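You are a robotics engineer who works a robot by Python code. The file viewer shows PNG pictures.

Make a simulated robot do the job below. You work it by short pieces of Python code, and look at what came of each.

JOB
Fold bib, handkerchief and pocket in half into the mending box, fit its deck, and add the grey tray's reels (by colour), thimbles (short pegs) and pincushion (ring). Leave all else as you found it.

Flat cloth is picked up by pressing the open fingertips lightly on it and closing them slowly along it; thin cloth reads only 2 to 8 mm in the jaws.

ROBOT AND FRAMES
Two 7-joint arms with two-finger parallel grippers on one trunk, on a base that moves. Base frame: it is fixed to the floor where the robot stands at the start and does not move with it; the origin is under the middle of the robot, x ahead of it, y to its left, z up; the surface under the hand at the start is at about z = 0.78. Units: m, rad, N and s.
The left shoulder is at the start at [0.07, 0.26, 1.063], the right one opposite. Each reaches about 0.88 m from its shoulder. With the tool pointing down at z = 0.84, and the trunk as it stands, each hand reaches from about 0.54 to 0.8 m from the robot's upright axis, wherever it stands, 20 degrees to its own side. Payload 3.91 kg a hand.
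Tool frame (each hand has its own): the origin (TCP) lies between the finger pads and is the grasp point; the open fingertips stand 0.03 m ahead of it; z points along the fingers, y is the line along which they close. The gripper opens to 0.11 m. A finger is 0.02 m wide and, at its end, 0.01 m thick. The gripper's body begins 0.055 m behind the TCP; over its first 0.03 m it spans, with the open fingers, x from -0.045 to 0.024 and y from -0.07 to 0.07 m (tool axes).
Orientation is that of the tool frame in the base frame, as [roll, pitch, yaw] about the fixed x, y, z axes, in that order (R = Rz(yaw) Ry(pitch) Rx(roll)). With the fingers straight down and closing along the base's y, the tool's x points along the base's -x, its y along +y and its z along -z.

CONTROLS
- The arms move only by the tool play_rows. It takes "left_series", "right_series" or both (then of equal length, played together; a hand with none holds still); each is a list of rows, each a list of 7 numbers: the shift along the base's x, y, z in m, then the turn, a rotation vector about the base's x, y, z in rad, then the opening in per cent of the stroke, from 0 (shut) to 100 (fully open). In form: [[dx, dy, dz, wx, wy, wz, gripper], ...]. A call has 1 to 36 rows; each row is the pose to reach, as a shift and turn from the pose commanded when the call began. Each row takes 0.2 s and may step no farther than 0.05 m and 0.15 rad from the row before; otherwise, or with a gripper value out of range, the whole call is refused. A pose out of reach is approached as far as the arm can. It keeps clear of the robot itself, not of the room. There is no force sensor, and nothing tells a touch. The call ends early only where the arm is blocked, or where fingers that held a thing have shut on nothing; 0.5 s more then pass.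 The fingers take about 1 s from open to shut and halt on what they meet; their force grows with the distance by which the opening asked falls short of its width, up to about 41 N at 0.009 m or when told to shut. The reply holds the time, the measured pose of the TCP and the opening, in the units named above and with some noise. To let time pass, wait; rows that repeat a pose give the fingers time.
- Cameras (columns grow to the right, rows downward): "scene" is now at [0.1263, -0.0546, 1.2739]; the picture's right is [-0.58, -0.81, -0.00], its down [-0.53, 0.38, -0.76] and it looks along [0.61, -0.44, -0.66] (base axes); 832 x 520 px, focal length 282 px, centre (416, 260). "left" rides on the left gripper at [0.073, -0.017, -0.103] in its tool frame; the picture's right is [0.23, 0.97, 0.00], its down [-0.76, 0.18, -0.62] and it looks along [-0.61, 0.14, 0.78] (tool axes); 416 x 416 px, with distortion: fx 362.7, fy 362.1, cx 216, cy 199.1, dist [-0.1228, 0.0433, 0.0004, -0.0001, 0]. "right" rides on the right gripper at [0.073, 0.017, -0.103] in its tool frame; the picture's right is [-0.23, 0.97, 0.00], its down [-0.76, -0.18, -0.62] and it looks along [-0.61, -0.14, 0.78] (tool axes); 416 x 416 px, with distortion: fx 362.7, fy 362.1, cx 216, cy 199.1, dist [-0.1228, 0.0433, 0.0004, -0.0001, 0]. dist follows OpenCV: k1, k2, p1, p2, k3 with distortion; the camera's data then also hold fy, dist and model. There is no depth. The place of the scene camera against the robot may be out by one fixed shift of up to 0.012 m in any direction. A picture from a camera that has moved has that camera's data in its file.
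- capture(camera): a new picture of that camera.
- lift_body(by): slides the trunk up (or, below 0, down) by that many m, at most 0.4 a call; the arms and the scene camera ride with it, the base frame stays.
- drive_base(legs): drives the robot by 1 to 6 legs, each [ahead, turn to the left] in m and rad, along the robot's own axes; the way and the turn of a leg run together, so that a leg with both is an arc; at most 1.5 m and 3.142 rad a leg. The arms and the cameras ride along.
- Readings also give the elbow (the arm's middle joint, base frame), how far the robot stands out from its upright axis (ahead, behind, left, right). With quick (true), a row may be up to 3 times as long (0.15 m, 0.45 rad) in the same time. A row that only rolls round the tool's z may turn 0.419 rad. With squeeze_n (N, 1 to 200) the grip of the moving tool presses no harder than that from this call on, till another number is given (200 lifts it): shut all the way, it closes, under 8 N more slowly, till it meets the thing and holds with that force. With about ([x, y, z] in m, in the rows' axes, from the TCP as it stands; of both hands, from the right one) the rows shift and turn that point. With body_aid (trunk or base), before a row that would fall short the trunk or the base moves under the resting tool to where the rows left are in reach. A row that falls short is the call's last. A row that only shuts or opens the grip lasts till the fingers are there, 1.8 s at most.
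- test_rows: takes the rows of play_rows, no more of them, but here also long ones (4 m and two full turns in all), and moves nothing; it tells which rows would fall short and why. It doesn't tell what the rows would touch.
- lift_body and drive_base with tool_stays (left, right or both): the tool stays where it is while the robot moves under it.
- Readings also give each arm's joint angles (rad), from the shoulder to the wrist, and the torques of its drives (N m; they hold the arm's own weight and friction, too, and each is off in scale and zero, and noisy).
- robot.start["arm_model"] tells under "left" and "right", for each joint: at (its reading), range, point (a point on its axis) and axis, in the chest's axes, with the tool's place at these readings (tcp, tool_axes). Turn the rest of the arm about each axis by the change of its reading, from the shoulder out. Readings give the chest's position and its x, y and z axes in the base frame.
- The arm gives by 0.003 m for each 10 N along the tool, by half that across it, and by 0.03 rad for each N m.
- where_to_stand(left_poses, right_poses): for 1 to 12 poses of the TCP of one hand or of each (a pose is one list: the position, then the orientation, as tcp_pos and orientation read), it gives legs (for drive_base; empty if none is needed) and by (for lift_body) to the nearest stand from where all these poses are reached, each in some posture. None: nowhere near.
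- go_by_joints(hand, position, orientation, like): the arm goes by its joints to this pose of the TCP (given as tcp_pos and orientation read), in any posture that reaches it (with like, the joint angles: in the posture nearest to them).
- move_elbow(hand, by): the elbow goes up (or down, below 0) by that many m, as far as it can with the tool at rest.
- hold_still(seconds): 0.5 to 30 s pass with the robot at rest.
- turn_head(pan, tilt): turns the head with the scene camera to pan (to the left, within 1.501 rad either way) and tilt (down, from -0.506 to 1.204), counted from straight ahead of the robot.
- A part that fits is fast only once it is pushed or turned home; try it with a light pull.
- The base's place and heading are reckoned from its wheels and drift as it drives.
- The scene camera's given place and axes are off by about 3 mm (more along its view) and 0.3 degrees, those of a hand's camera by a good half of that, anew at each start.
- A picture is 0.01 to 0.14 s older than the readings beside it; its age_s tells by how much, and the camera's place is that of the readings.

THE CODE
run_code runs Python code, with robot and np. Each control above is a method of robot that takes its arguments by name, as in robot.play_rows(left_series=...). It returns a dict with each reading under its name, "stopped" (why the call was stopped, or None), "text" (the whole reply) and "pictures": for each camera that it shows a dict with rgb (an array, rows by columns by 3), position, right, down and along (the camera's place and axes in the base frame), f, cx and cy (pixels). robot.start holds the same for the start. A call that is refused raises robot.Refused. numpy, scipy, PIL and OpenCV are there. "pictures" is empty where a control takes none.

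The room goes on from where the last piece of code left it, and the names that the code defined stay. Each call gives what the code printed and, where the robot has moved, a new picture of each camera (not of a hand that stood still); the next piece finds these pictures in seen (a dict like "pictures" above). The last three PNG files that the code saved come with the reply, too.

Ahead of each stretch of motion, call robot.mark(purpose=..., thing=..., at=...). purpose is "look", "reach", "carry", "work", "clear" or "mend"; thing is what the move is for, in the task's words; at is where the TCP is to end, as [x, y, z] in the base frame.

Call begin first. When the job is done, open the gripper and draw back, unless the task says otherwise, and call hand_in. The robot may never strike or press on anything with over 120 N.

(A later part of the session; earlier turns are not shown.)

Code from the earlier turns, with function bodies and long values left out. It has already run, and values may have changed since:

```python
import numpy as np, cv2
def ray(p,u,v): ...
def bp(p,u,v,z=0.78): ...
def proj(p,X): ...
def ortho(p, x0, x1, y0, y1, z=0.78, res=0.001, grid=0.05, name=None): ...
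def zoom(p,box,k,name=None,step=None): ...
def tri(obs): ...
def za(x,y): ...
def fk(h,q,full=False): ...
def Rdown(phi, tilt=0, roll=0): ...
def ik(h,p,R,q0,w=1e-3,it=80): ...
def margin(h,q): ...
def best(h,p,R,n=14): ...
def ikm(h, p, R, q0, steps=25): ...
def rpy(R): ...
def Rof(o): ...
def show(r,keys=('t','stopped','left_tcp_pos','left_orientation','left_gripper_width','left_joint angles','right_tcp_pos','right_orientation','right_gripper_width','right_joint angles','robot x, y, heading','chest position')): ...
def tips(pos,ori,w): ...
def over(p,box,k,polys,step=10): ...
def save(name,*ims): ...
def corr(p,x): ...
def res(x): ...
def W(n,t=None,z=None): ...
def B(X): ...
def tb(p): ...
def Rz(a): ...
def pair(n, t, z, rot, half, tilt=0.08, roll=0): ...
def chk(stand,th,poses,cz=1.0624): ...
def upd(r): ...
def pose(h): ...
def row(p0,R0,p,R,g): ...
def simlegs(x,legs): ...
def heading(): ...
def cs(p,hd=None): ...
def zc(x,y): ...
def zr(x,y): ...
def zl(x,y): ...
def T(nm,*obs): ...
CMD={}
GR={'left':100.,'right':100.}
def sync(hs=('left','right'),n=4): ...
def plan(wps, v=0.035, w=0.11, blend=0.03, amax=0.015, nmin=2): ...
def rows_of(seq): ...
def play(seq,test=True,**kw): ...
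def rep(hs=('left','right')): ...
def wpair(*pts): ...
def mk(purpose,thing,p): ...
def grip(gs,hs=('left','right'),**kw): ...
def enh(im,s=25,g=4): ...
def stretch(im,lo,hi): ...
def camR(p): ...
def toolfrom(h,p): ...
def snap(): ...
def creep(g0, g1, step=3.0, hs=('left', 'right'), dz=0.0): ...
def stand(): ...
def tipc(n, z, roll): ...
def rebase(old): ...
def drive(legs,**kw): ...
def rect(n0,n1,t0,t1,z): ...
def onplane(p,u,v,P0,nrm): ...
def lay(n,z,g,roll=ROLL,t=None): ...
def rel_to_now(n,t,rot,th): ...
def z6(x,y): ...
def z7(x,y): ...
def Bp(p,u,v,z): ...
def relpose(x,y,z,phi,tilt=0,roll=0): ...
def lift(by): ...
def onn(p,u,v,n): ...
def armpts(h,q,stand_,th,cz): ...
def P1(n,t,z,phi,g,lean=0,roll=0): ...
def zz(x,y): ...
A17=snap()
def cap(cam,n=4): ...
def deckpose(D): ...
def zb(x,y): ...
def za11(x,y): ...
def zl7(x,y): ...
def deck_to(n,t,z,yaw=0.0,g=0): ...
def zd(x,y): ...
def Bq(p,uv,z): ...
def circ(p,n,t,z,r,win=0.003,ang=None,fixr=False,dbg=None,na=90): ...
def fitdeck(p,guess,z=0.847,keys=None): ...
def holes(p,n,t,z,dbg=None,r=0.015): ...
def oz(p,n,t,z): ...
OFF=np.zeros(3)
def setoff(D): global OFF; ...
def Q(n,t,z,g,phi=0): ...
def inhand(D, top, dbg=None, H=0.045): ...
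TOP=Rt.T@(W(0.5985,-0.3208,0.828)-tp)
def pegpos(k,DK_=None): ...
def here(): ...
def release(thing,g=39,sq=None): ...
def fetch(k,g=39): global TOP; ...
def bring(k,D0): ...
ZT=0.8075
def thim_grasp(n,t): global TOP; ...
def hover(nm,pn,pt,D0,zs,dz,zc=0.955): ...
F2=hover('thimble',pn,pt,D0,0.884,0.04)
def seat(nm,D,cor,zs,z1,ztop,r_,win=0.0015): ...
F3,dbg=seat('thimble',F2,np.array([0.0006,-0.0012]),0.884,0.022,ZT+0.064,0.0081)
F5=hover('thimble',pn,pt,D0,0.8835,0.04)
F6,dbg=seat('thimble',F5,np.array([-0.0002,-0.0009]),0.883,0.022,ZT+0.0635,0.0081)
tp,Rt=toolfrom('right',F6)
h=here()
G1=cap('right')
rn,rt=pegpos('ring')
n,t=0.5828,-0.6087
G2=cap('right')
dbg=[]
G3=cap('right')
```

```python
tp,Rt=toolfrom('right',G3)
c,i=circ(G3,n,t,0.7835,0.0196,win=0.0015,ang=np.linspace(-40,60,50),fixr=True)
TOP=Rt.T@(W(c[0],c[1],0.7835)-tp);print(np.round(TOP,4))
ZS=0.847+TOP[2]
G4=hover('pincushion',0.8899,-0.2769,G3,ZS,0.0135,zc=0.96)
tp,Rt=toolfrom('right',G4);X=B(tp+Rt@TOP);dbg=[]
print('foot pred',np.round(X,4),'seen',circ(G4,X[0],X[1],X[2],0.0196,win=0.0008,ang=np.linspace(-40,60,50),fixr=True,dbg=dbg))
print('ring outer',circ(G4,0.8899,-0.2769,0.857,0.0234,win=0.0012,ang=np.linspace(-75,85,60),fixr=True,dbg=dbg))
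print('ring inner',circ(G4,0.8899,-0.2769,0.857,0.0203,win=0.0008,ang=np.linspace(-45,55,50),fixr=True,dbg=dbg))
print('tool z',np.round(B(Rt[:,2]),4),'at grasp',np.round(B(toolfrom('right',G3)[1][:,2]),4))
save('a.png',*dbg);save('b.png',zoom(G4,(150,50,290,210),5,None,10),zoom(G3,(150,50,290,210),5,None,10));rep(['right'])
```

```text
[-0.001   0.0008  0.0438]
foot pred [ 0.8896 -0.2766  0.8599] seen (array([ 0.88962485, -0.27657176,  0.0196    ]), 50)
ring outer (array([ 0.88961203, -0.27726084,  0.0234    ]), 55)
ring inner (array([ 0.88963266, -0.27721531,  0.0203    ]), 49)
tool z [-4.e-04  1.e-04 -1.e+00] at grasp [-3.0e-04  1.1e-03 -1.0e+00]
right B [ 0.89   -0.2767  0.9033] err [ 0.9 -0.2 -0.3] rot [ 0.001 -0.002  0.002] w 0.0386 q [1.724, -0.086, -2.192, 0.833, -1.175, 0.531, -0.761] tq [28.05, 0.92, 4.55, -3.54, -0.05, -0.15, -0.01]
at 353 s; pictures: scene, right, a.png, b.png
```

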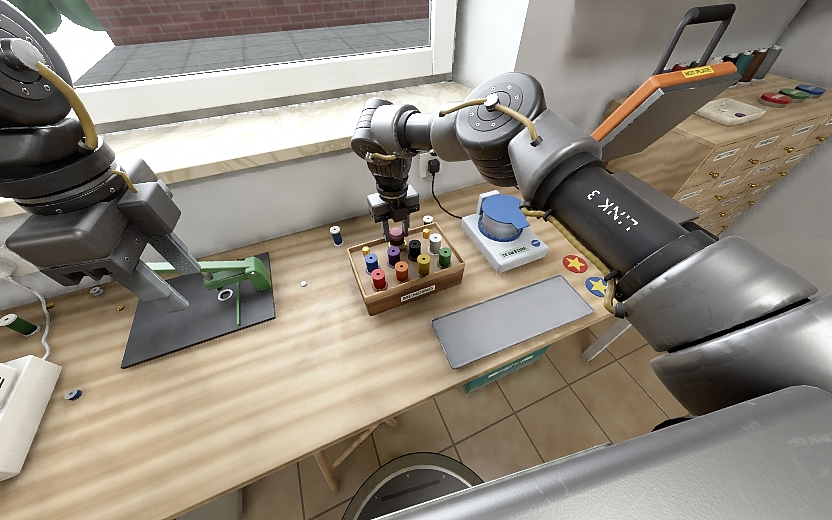

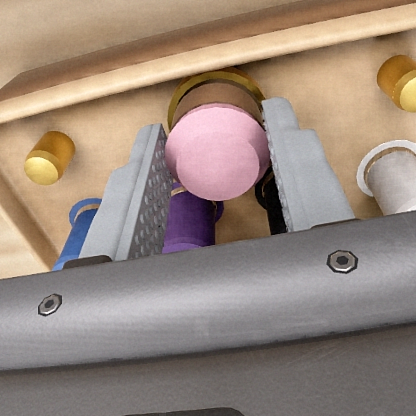

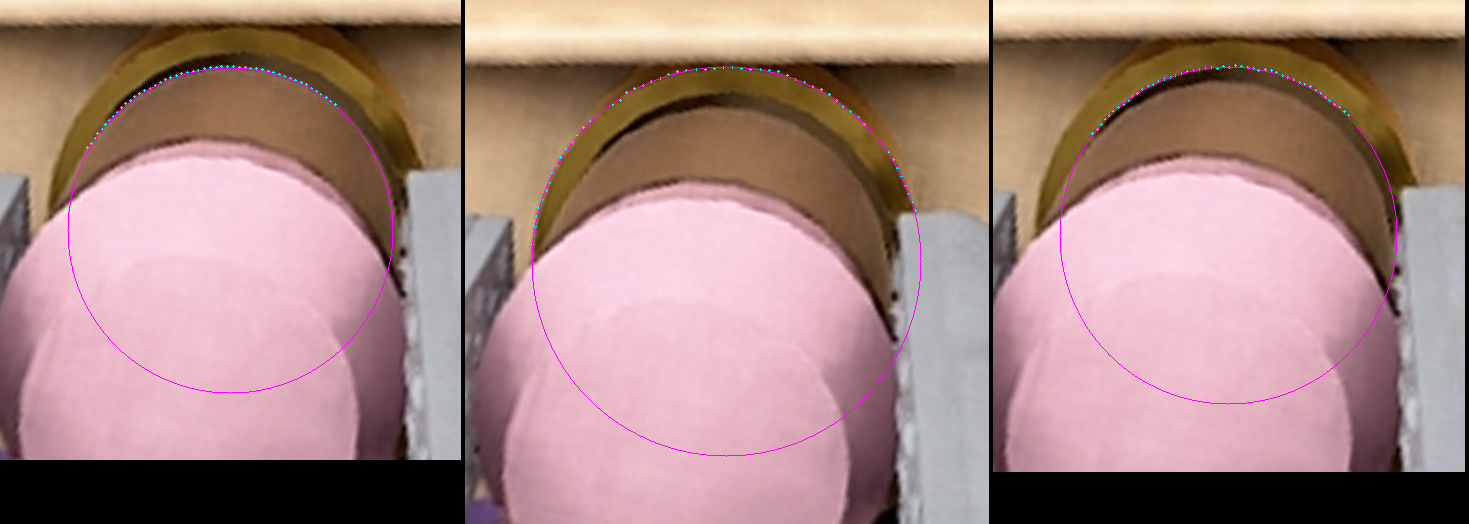

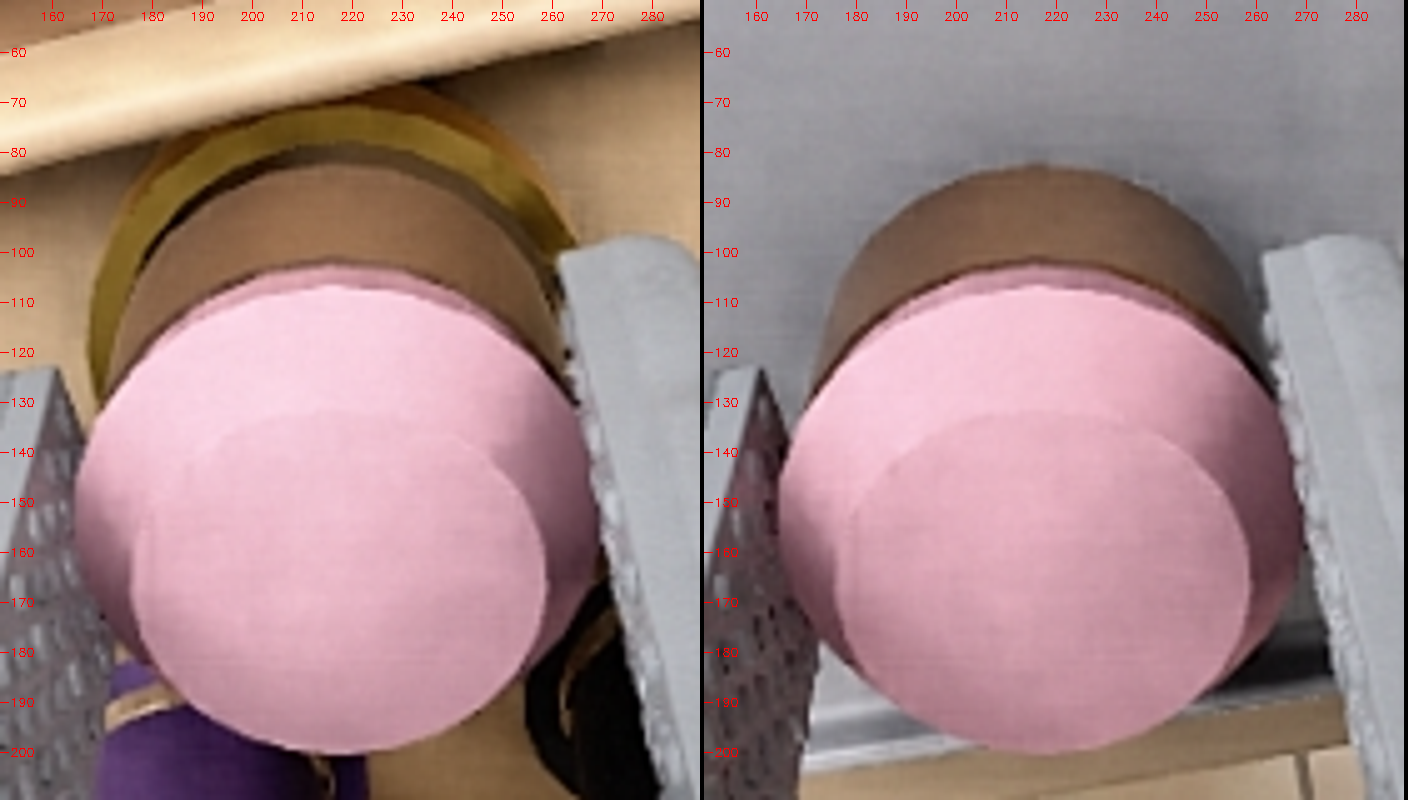

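```python
g=B(tp)[:2]+[0,-0.00065]
mk('work','pincushion',W(g[0],g[1],ZS))
r=play(plan({'right':[Q(g[0],g[1],ZS+0.0122,0),Q(g[0],g[1],ZS+0.006,0)]},v=0.0025,amax=0.002,blend=0.0005))
G5=cap('right',3);tp,Rt=toolfrom('right',G5);X=B(tp+Rt@TOP);print('foot',np.round(X,4));rep(['right'])
d=np.abs(G5['rgb'][100:200,175:260].astype(float)-G4['rgb'][100:200,175:260]).mean();print('pic change',d)
if X[2]<0.854 and d<8:
    r=play(plan({'right':[Q(g[0],g[1],ZS-0.002,0)]},v=0.004,amax=0.003));rep(['right'])
    G6=cap('right',3);tp,Rt=toolfrom('right',G6);X=B(tp+Rt@TOP);print('foot',np.round(X,4))
    save('b.png',zoom(G5,(150,50,290,210),5,None,10),zoom(G6,(150,50,290,210),5,None,10))
```

```text
foot [ 0.8899 -0.2769  0.8531]
right B [ 0.8902 -0.2773  0.8965] err [ 1.1 -0.1 -0.2] rot [ 0.001 -0.002  0.002] w 0.0386 q [1.71, -0.087, -2.196, 0.826, -1.166, 0.525, -0.761] tq [27.53, 0.89, 4.57, -3.35, 0.06, -0.11, -0.05]
pic change 6.5467450980392154
right B [ 0.8881 -0.277   0.8942] err [-1.1  0.1  5.5] rot [-0.003 -0.003 -0.002] w 0.0386 q [1.705, -0.087, -2.196, 0.827, -1.164, 0.517, -0.756] tq [22.0, 0.78, 2.21, -3.97, 1.08, -0.48, -0.19]
foot [ 0.8879 -0.2768  0.8507]
at 355 s; pictures: scene, right, b.png
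```

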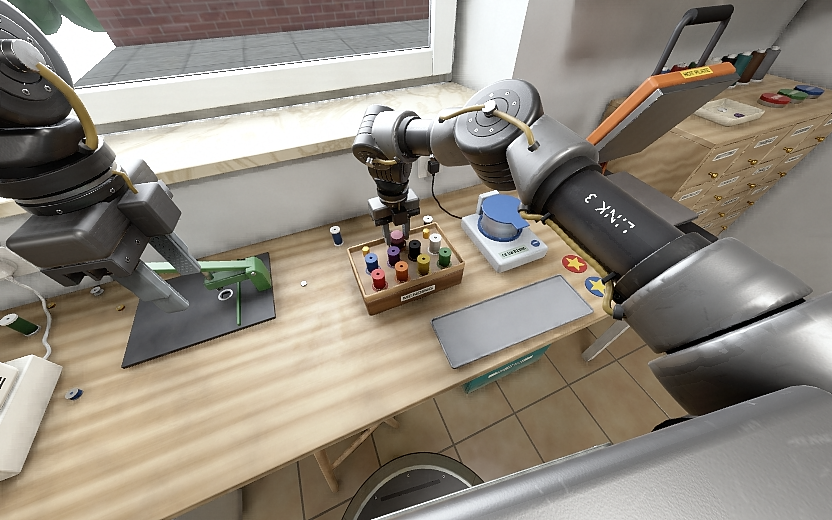

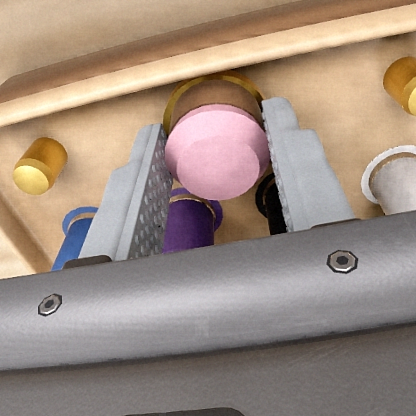

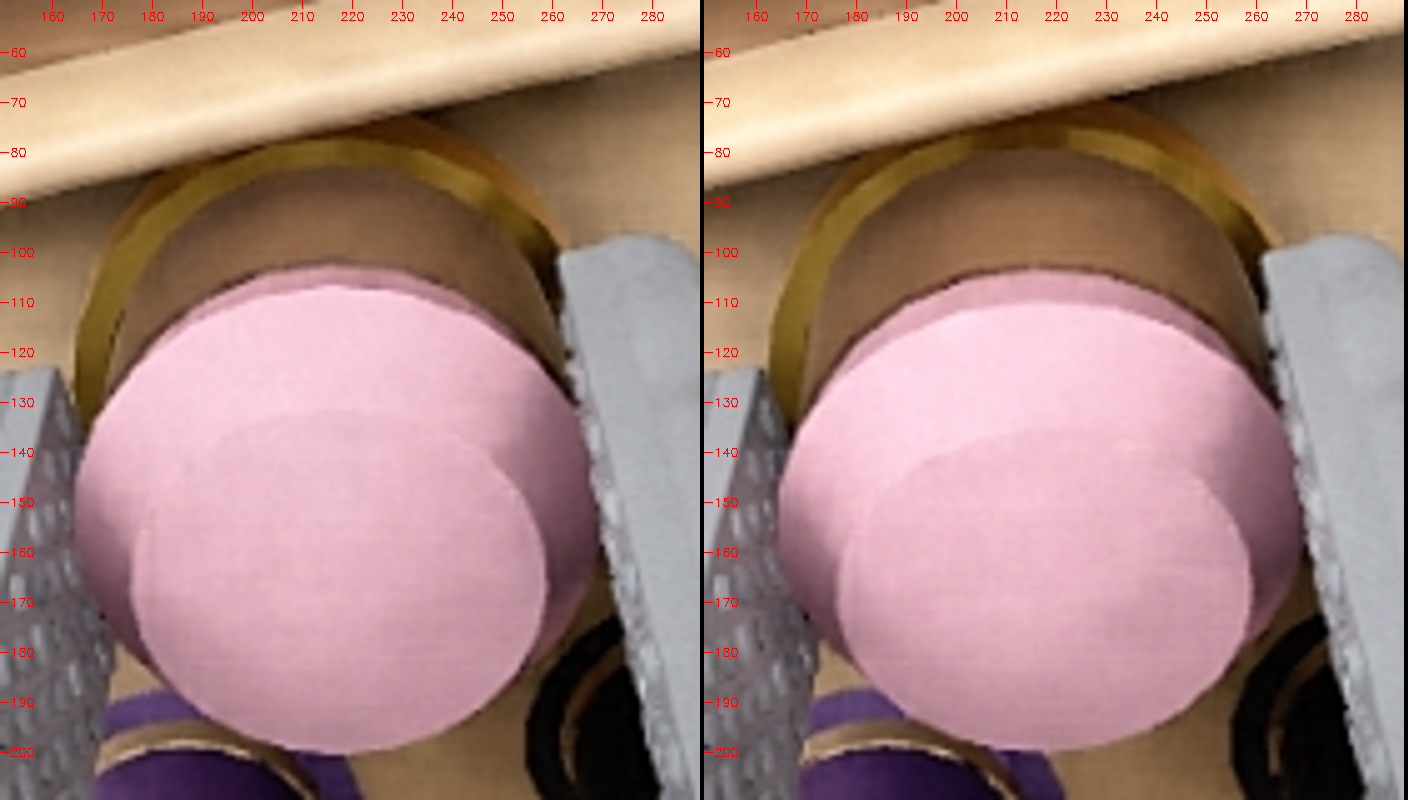

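```python
mk('mend','pincushion',W(g[0]-0.004,g[1],ZS+0.002))
seq={'right':[Q(g[0]-0.002,g[1],ZS+0.003,0),Q(g[0]-0.003,g[1],ZS+0.0062,0),Q(g[0]-0.0042,g[1],ZS+0.0062,0),Q(g[0]-0.0042,g[1],ZS+0.004,0),Q(g[0]-0.0042,g[1],ZS+0.002,0)]}
r=play(seq);rep(['right'])
G7=cap('right',3);tp,Rt=toolfrom('right',G7);X=B(tp+Rt@TOP);print('foot (untilted)',np.round(X,4))
save('b.png',zoom(G6,(150,50,290,210),5,None,10),zoom(G7,(150,50,290,210),5,None,10))
```

```text
right B [ 0.8857 -0.2767  0.8927] err [0.8 0.4 0. ] rot [ 0.001 -0.002  0.002] w 0.0386 q [1.709, -0.07, -2.176, 0.864, -1.164, 0.496, -0.744] tq [27.56, 1.42, 4.73, -3.31, 0.11, -0.11, -0.03]
foot (untilted) [ 0.8854 -0.2764  0.8494]
at 356 s; pictures: scene, b.png
```

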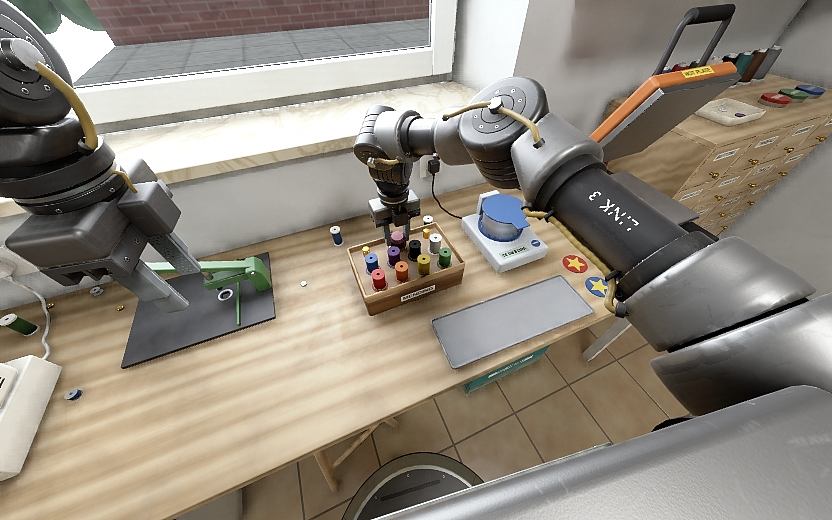

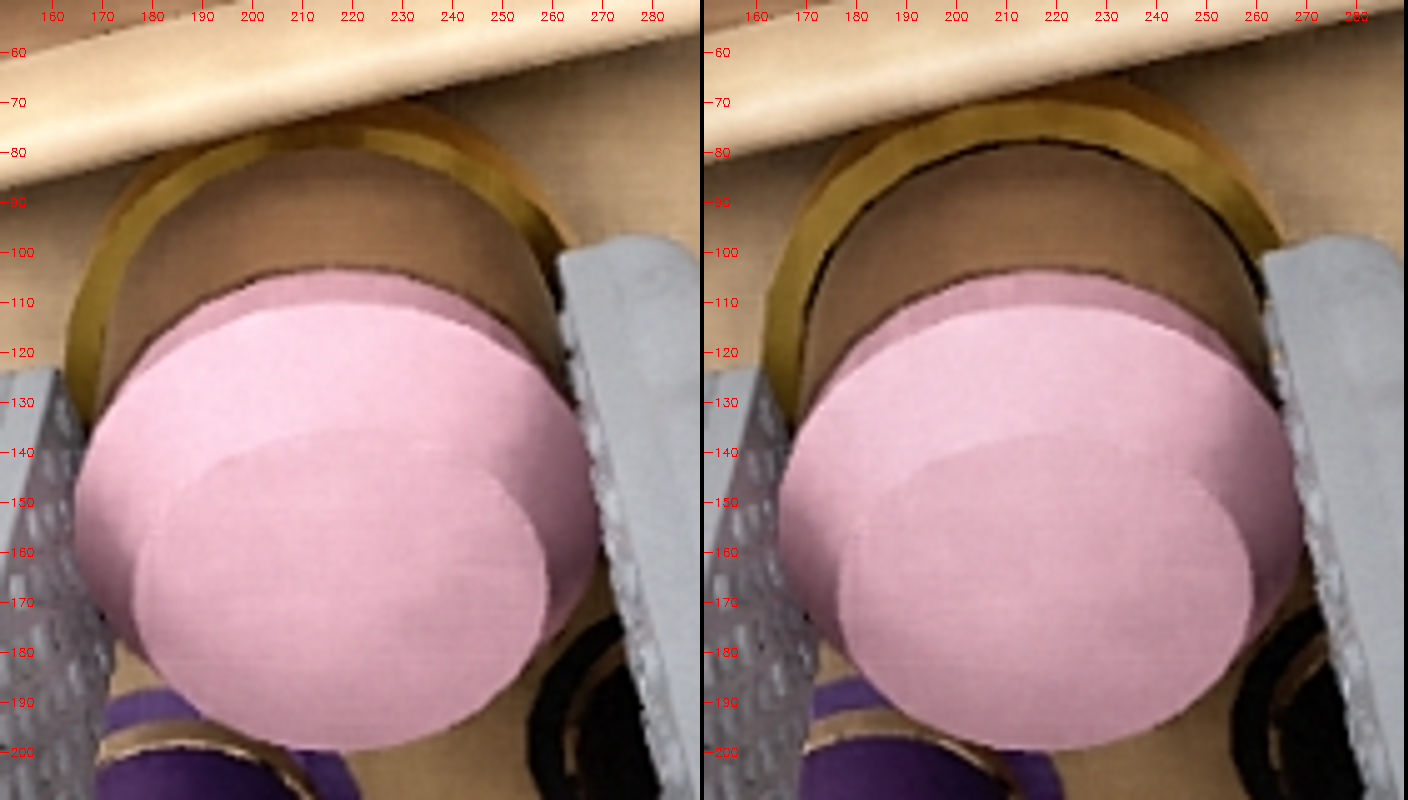

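```python
mk('work','pincushion',W(g[0]-0.002,g[1],ZS-0.002))
seq={'right':[Q(g[0]-0.004,g[1],ZS+0.0005,0),Q(g[0]-0.0032,g[1],ZS-0.001,0),Q(g[0]-0.0022,g[1],ZS-0.0025,0),Q(g[0]-0.0018,g[1],ZS-0.004,0)]}
r=play(seq);rep(['right'])
G8=cap('right',3);tp,Rt=toolfrom('right',G8);X=B(tp+Rt@TOP);print('foot (untilted)',np.round(X,4))
save('b.png',zoom(G4,(150,50,290,210),5,None,10),zoom(G8,(150,50,290,210),5,None,10))
```

```text
right B [ 0.8865 -0.2771  0.8894] err [-0.8  0.1  2.7] rot [0.002 0.001 0.002] w 0.0386 q [1.698, -0.08, -2.19, 0.834, -1.161, 0.511, -0.757] tq [24.79, 0.89, 2.78, -4.21, 0.85, -0.62, -0.14]
foot (untilted) [ 0.8862 -0.2768  0.8461]
at 358 s; pictures: scene, right, b.png
```

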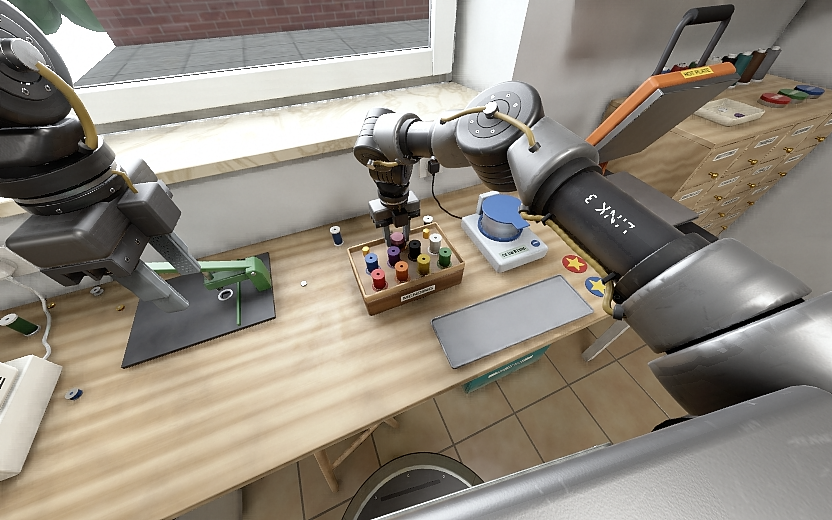

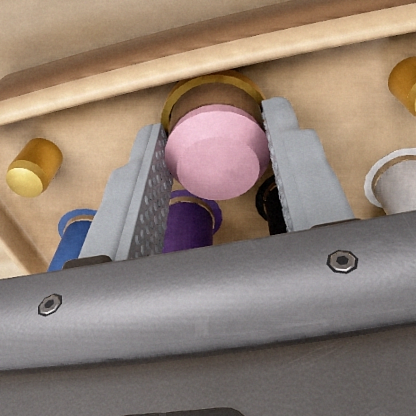

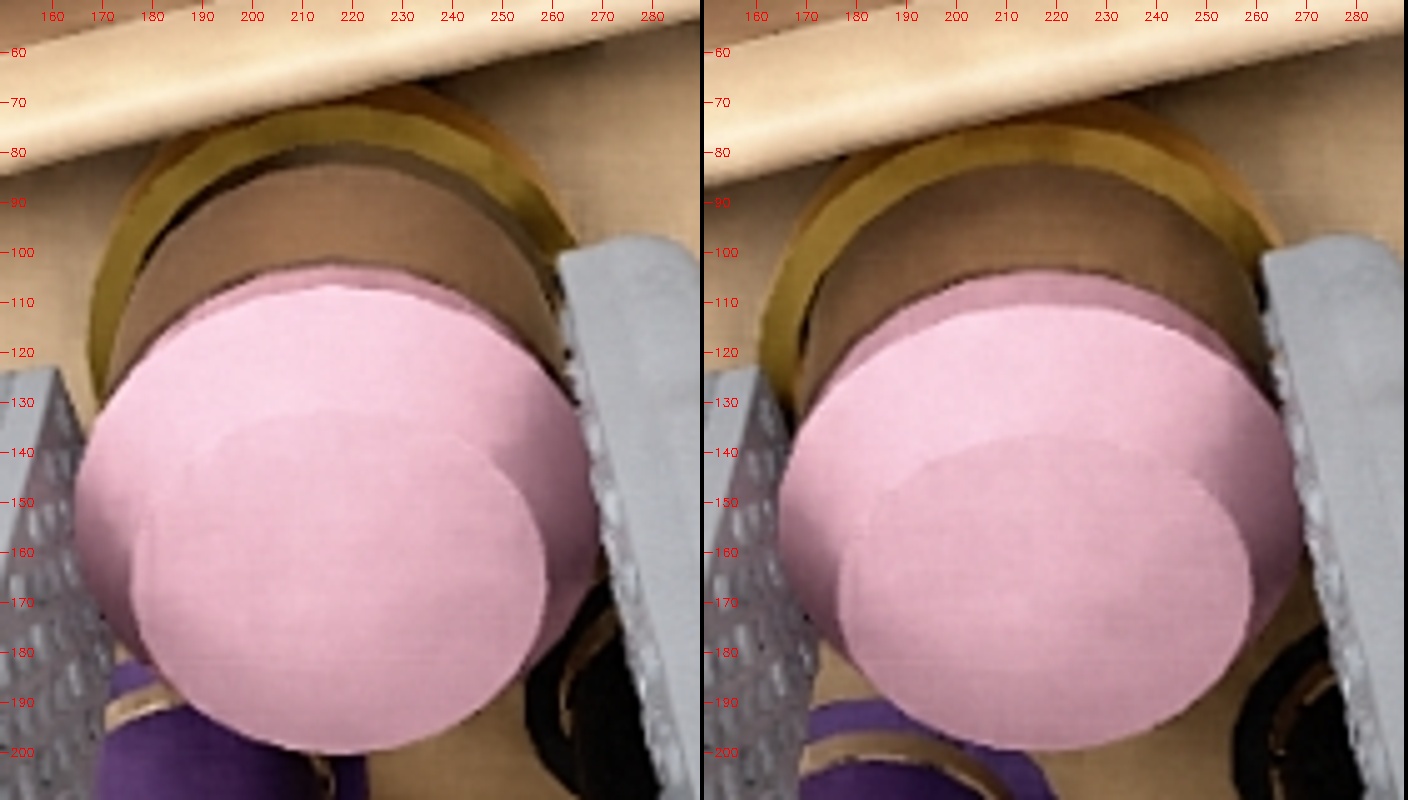

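```python
rep(['right'])
print(g,ZS,OFF)
D=cap('right',3)
from PIL import Image
Image.fromarray(np.clip(D['rgb'],0,255).astype(np.uint8)).resize((832,832),Image.BICUBIC).save('r.png')
```

```text
right B [ 0.8865 -0.2771  0.8894] err [-0.8  0.1  2.7] rot [0.002 0.001 0.002] w 0.0386 q [1.698, -0.08, -2.19, 0.834, -1.161, 0.511, -0.757] tq [24.79, 0.89, 2.78, -4.21, 0.85, -0.62, -0.14]
[ 0.89065121 -0.2763986 ] 0.8908190537504593 [0.00152329 0.00073898 0.00014189]
at 358 s; pictures: r.png
```

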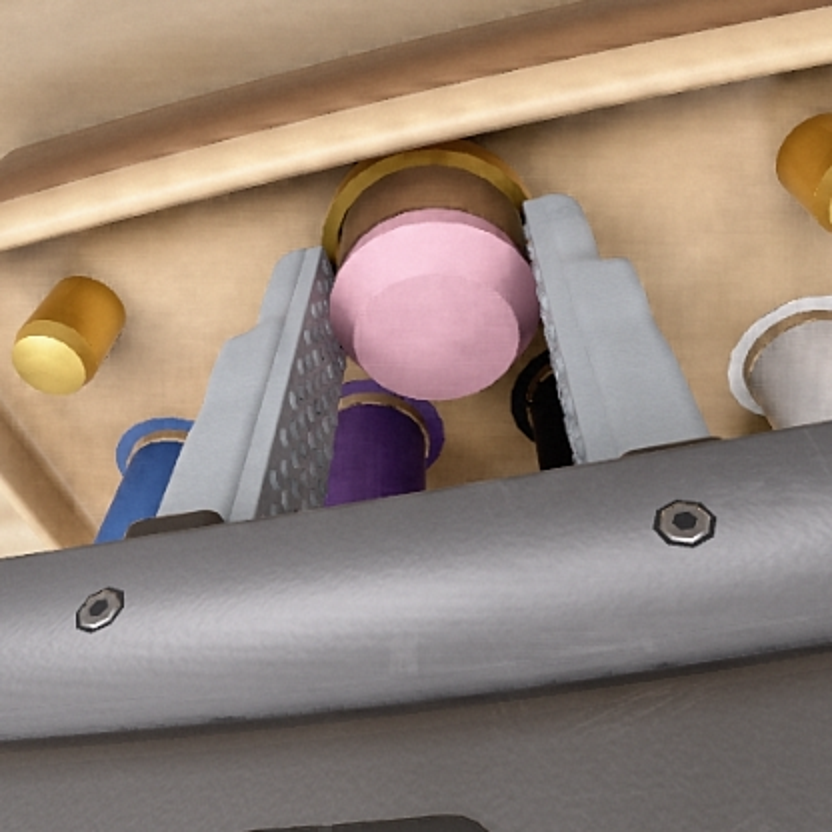

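```python
h=here();print(h,GR)
mk('clear','pincushion',W(h[0],h[1],h[2]+0.04))
play({'right':[Q(h[0],h[1],h[2]+0.002,GR['right']),Q(h[0],h[1],h[2]+0.002,50)]},test=False)
rep(['right'])
G9=cap('right',4)
dbg=[]
print(circ(G9,0.888,-0.277,0.881,0.0154,win=0.002,dbg=dbg))
save('r.png',cv2.resize(G9['rgb'],(832,832),interpolation=cv2.INTER_CUBIC))
save('d.png',*dbg)
```

```text
[ 0.88885121 -0.2763986   0.88681905] {'left': np.float64(40.0), 'right': 0}
right B [ 0.888  -0.2773  0.8889] err [ 0.6 -0.1  0.2] rot [0.002 0.001 0.003] w 0.0545 q [1.698, -0.082, -2.192, 0.831, -1.161, 0.515, -0.759] tq [27.8, 1.23, 4.48, -3.58, -0.17, -0.13, -0.02]
(array([ 0.88928266, -0.27727393,  0.01536706]), 66)
at 359 s; pictures: scene, right, r.png, d.png
```

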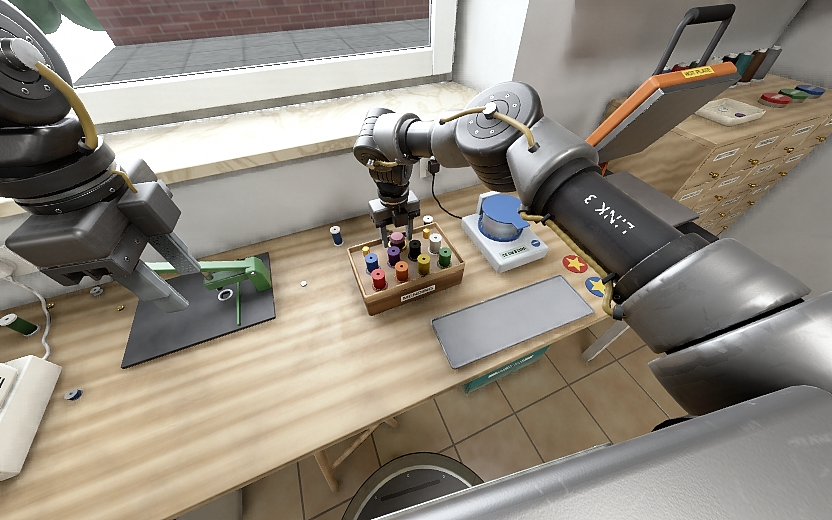

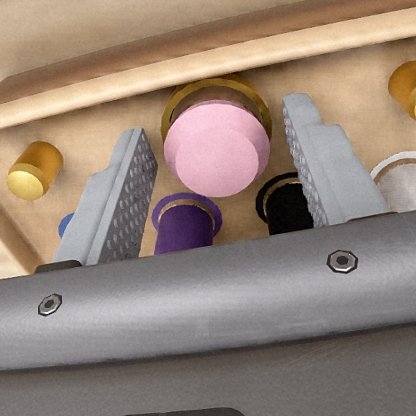

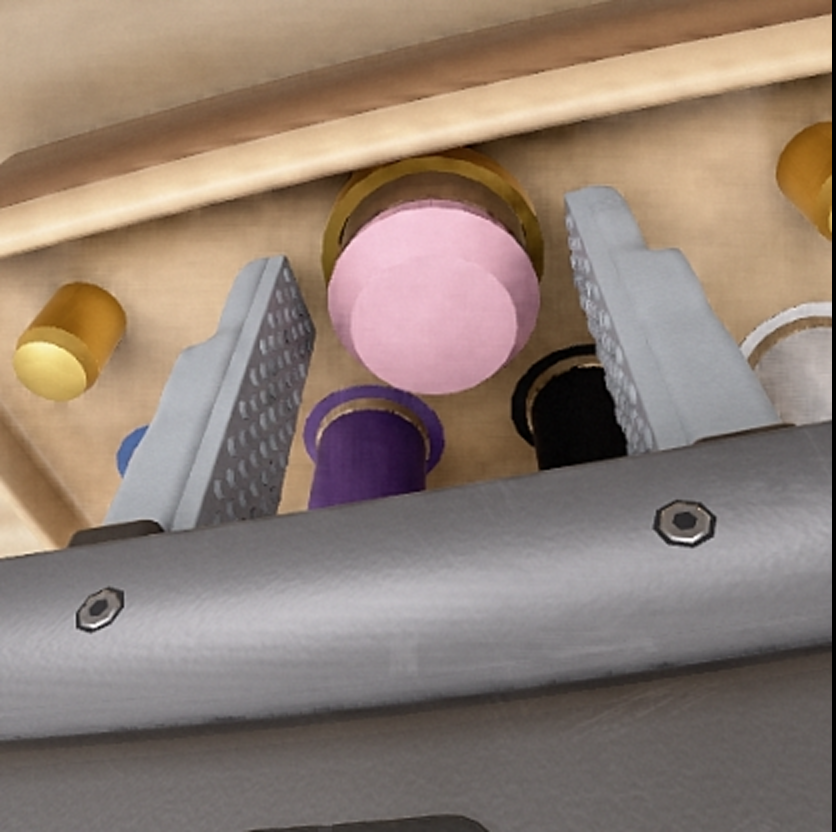

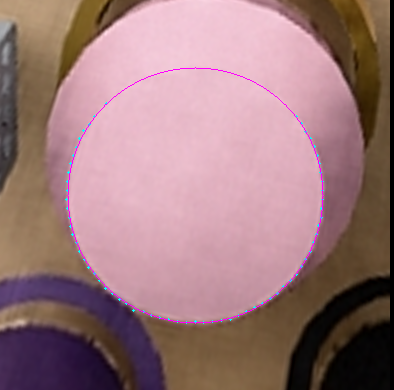

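```python
print(B(G9['position']))
dbg=[]
for r in (0.0205,0.0235):
    try: print(r,circ(G9,0.888,-0.277,0.8545,r,win=0.0015,ang=np.r_[np.arange(-85,-25,3),np.arange(25,85,3)] if r>0.021 else np.arange(-60,60,3),dbg=dbg))
    except Exception as e: print(e)
for z in (0.879,0.880,0.881,0.882,0.883): print(z,circ(G9,0.8893+(z-0.881)*0.7,-0.2773,z,0.0154,win=0.0015))
save('d.png',*dbg)
zoom(G9,(150,60,290,210),6,'z.png',1000)
S=cap('scene',6)
zoom(S,(345,205,475,315),7,'s.png',1000)
```

```text
[ 0.96111704 -0.29361495  0.9934    ]
0.0205 (array([ 0.88884285, -0.27701709,  0.02061202]), 40)
0.0235 (array([ 0.88862238, -0.27695451,  0.02384348]), 37)
0.879 (array([ 0.88800616, -0.27698209,  0.01564057]), 66)
0.88 (array([ 0.88864342, -0.27712636,  0.01550255]), 66)
0.881 (array([ 0.88928195, -0.27727219,  0.01536605]), 66)
0.882 (array([ 0.88992255, -0.27741676,  0.01522971]), 66)
0.883 (array([ 0.89056013, -0.27756281,  0.01509265]), 66)
at 359 s; pictures: d.png, z.png, s.png
```

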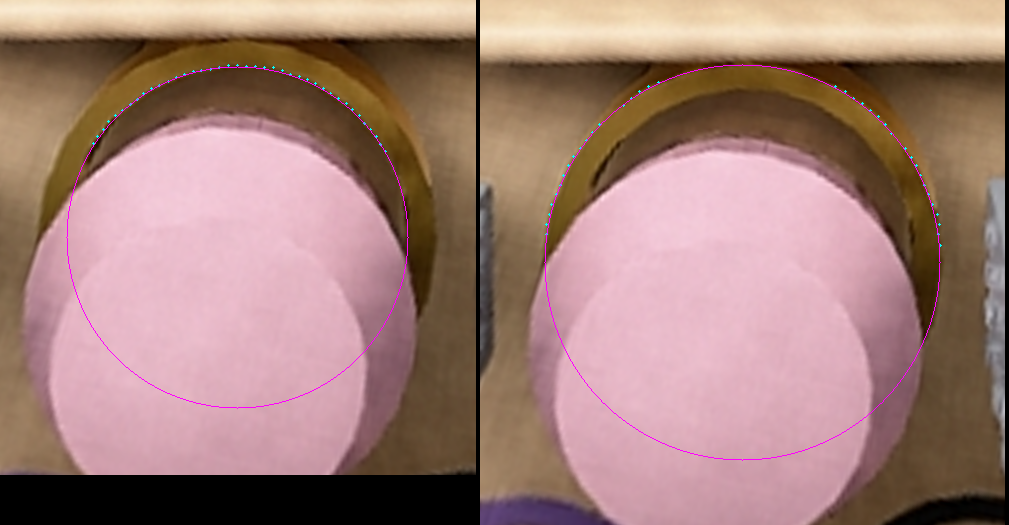

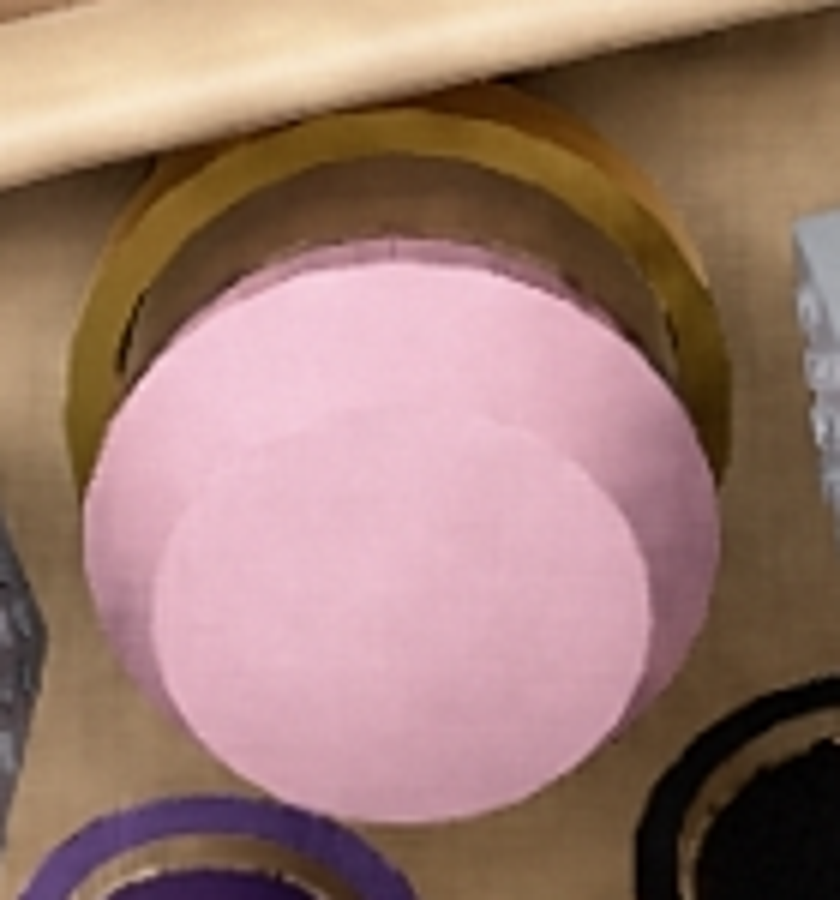

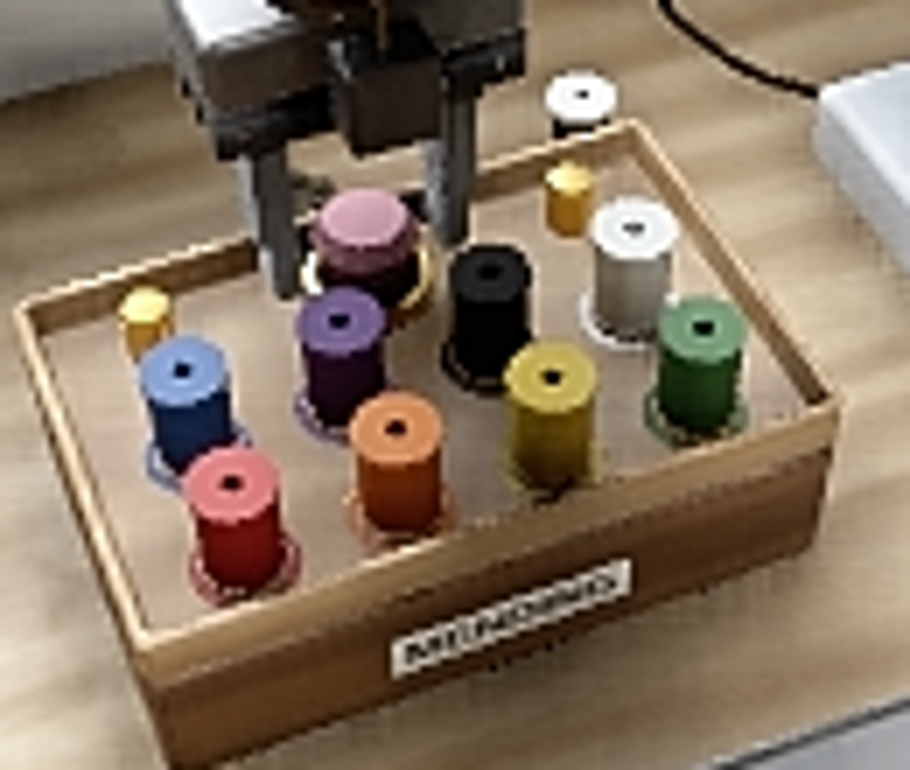

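```python
h=here()
mk('clear','pincushion',W(h[0],h[1],1.01))
play(plan({'right':[Q(h[0],h[1],0.94,50),Q(h[0],h[1],1.01,75)]},v=0.04,amax=0.015,blend=0.01))
rep(['right'])
H1=cap('right',4)
save('r.png',cv2.resize(H1['rgb'],(832,832),interpolation=cv2.INTER_CUBIC))
print(circ(H1,0.8893,-0.2773,0.881,0.0154,win=0.002))
S=cap('scene',6)
zoom(S,(345,205,475,325),7,'s.png',1000)
```

```text
right B [ 0.8882 -0.2768  1.0102] err [0.9 0.3 0.3] rot [ 0.003 -0.003  0.002] w 0.0827 q [1.906, -0.094, -2.185, 0.838, -1.3, 0.675, -0.819] tq [26.56, 2.12, 3.45, -4.09, -0.02, -0.15, -0.14]
(array([ 0.8906585 , -0.27711007,  0.01514585]), 65)
at 360 s; pictures: scene, right, r.png, s.png
```

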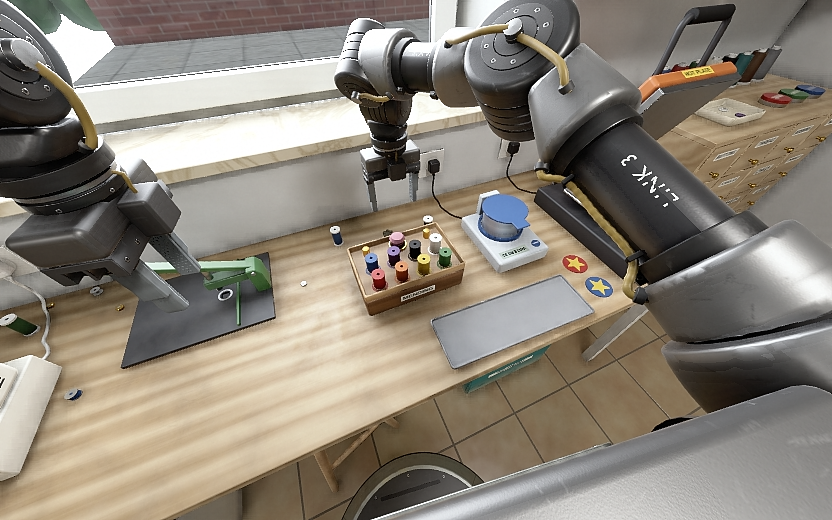

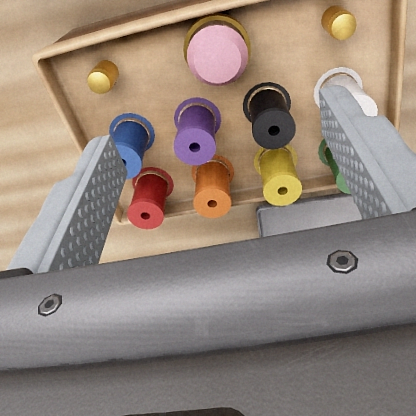

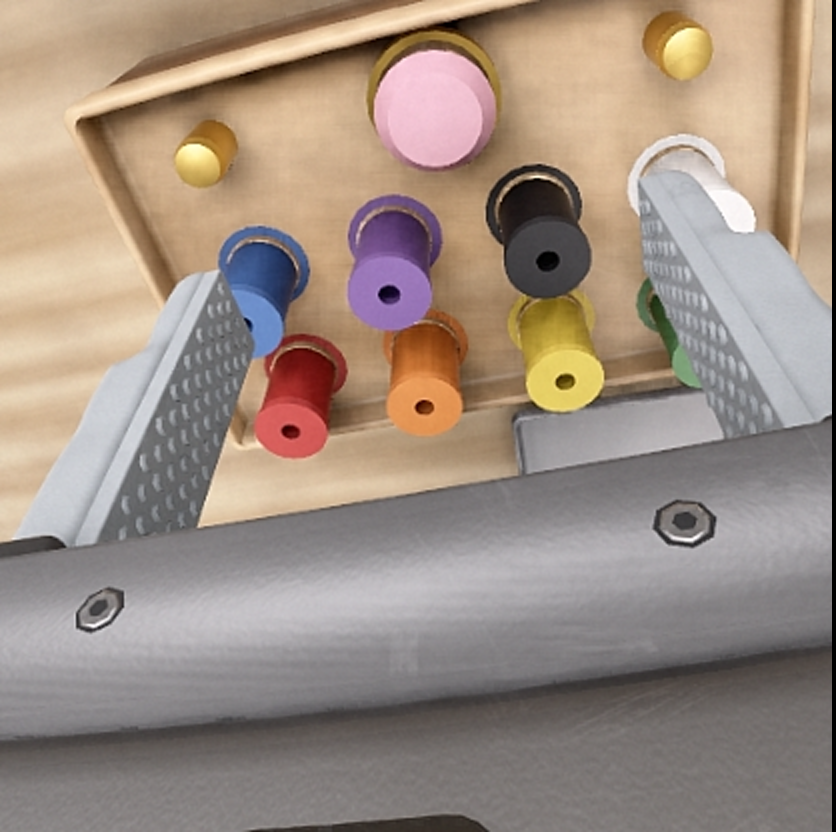

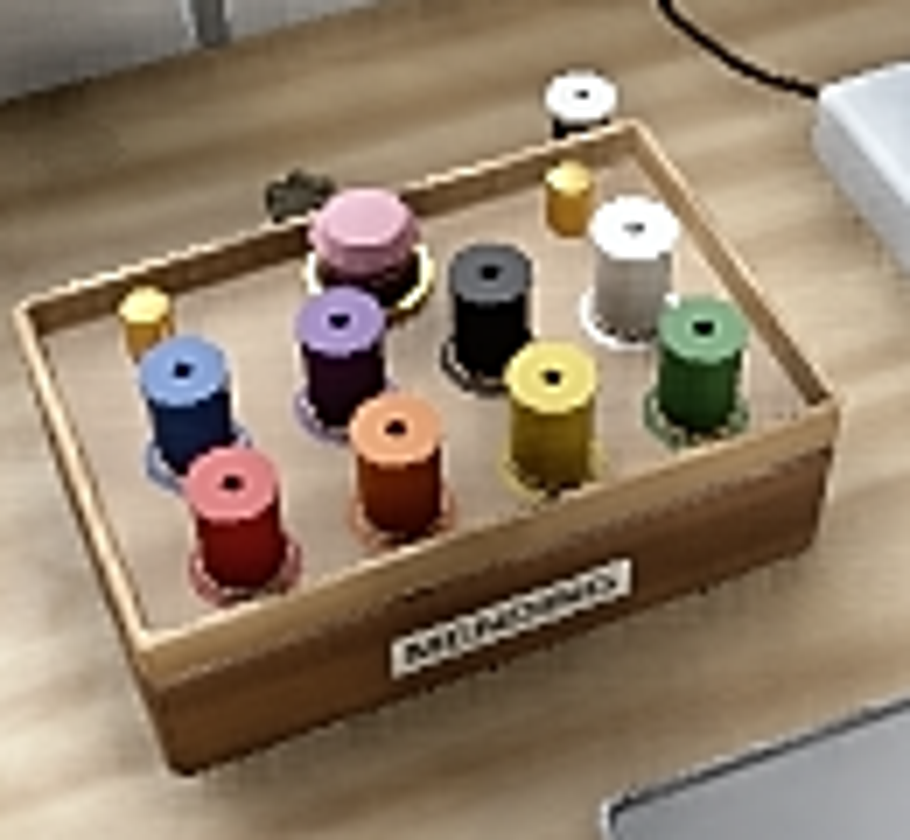

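```python
dbg=[]
print('ring',circ(H1,0.890,-0.277,0.8545,0.0238,win=0.0015,ang=np.r_[np.arange(-90,-25,3),np.arange(25,90,3)],dbg=dbg))
print('ring in',circ(H1,0.890,-0.277,0.8545,0.0206,win=0.0015,ang=np.arange(-55,55,3),fixr=True,dbg=dbg))
print('top',circ(H1,0.8905,-0.2773,0.881,0.0154,win=0.0015,ang=np.arange(60,300,3),dbg=dbg))
print('top G9',circ(G9,0.8893,-0.2773,0.881,0.0154,win=0.0015,ang=np.arange(60,300,3),dbg=dbg))
save('d.png',*dbg)
zoom(H1,(170,5,270,105),9,'z.png',1000)
S0=robot.start['pictures']['scene']
save('s0.png',S0['rgb'])
```

```text
ring (array([ 0.88956632, -0.27659414,  0.02370186]), 42)
ring in (array([ 0.88960729, -0.2767352 ,  0.0206    ]), 37)
top (array([ 0.89064699, -0.27711273,  0.01513384]), 76)
top G9 (array([ 0.88927986, -0.27726489,  0.015369  ]), 80)
at 360 s; pictures: d.png, z.png, s0.png
```

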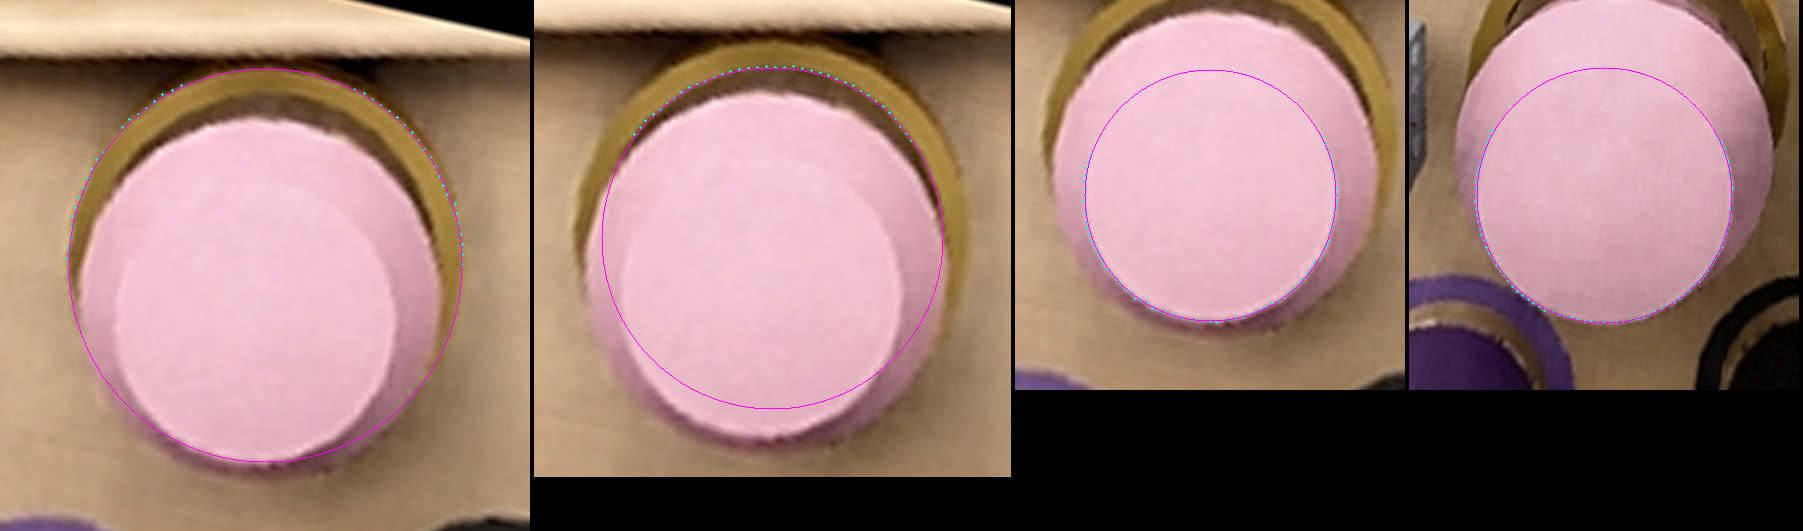

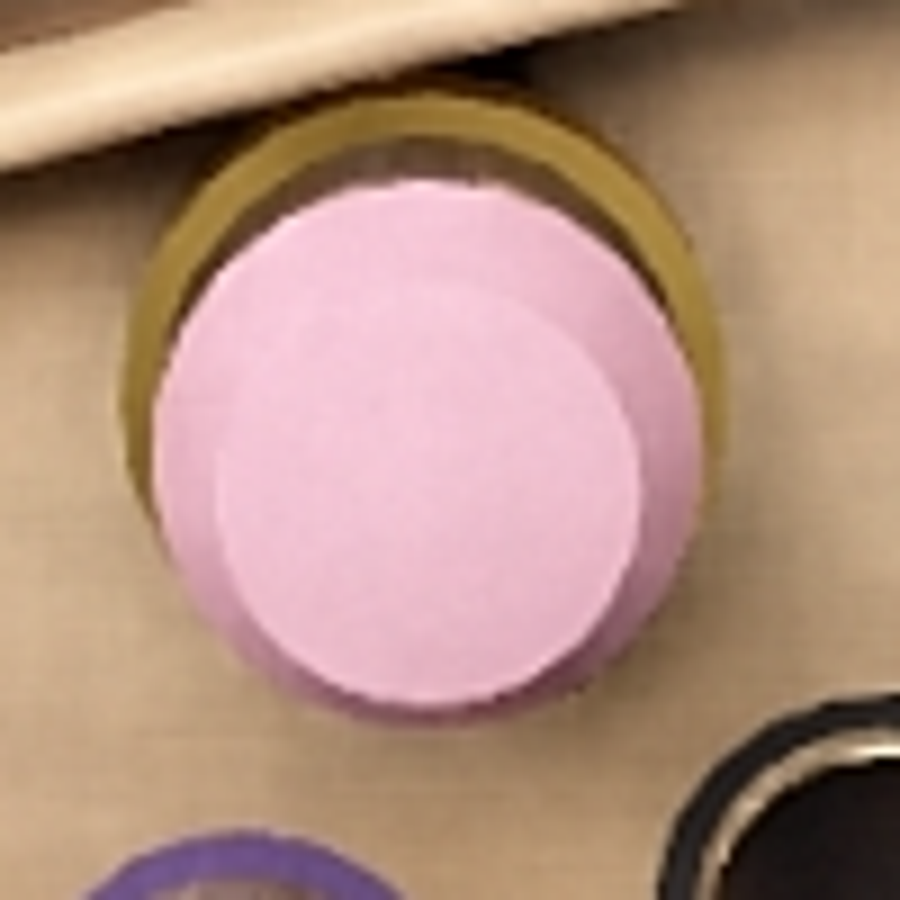

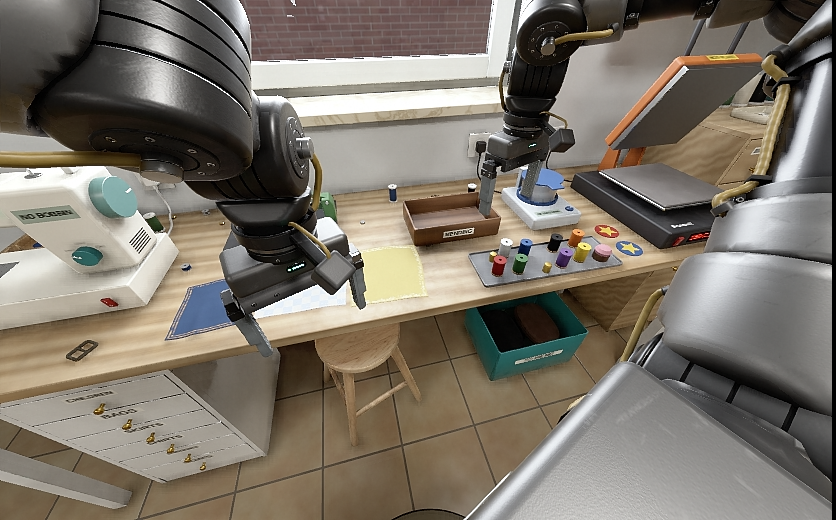

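```python
mk('clear','mending box',W(0.70,-0.33,1.08))
seq=plan({'right':[Q(0.70,-0.33,1.08,100)],'left':[(CMD['left'][0],CMD['left'][1],100)]},v=0.04,amax=0.015)
play(seq)
rep(['left','right'])
S=cap('scene',6)
zoom(S,(325,195,485,325),6,'s.png',1000)
```

```text
left B [0.6657 0.0508 1.1495] err [ 1.3  0.3 -0.5] rot [-0.001  0.004 -0.001] w 0.1074 q [2.452, 0.559, -1.848, 2.26, -1.236, 0.7, 1.717] tq [12.89, -3.33, 5.67, -4.17, -0.08, -0.17, -0.12]
right B [ 0.6996 -0.3315  1.0798] err [ 1.2 -0.8 -0.1] rot [ 0.005 -0.002  0.002] w 0.1089 q [2.243, 0.405, -2.005, 1.958, -1.196, 0.513, -0.225] tq [19.6, -1.41, 6.96, -3.72, -0.08, 0.01, -0.12]
at 362 s; pictures: scene, right, left, s.png
```

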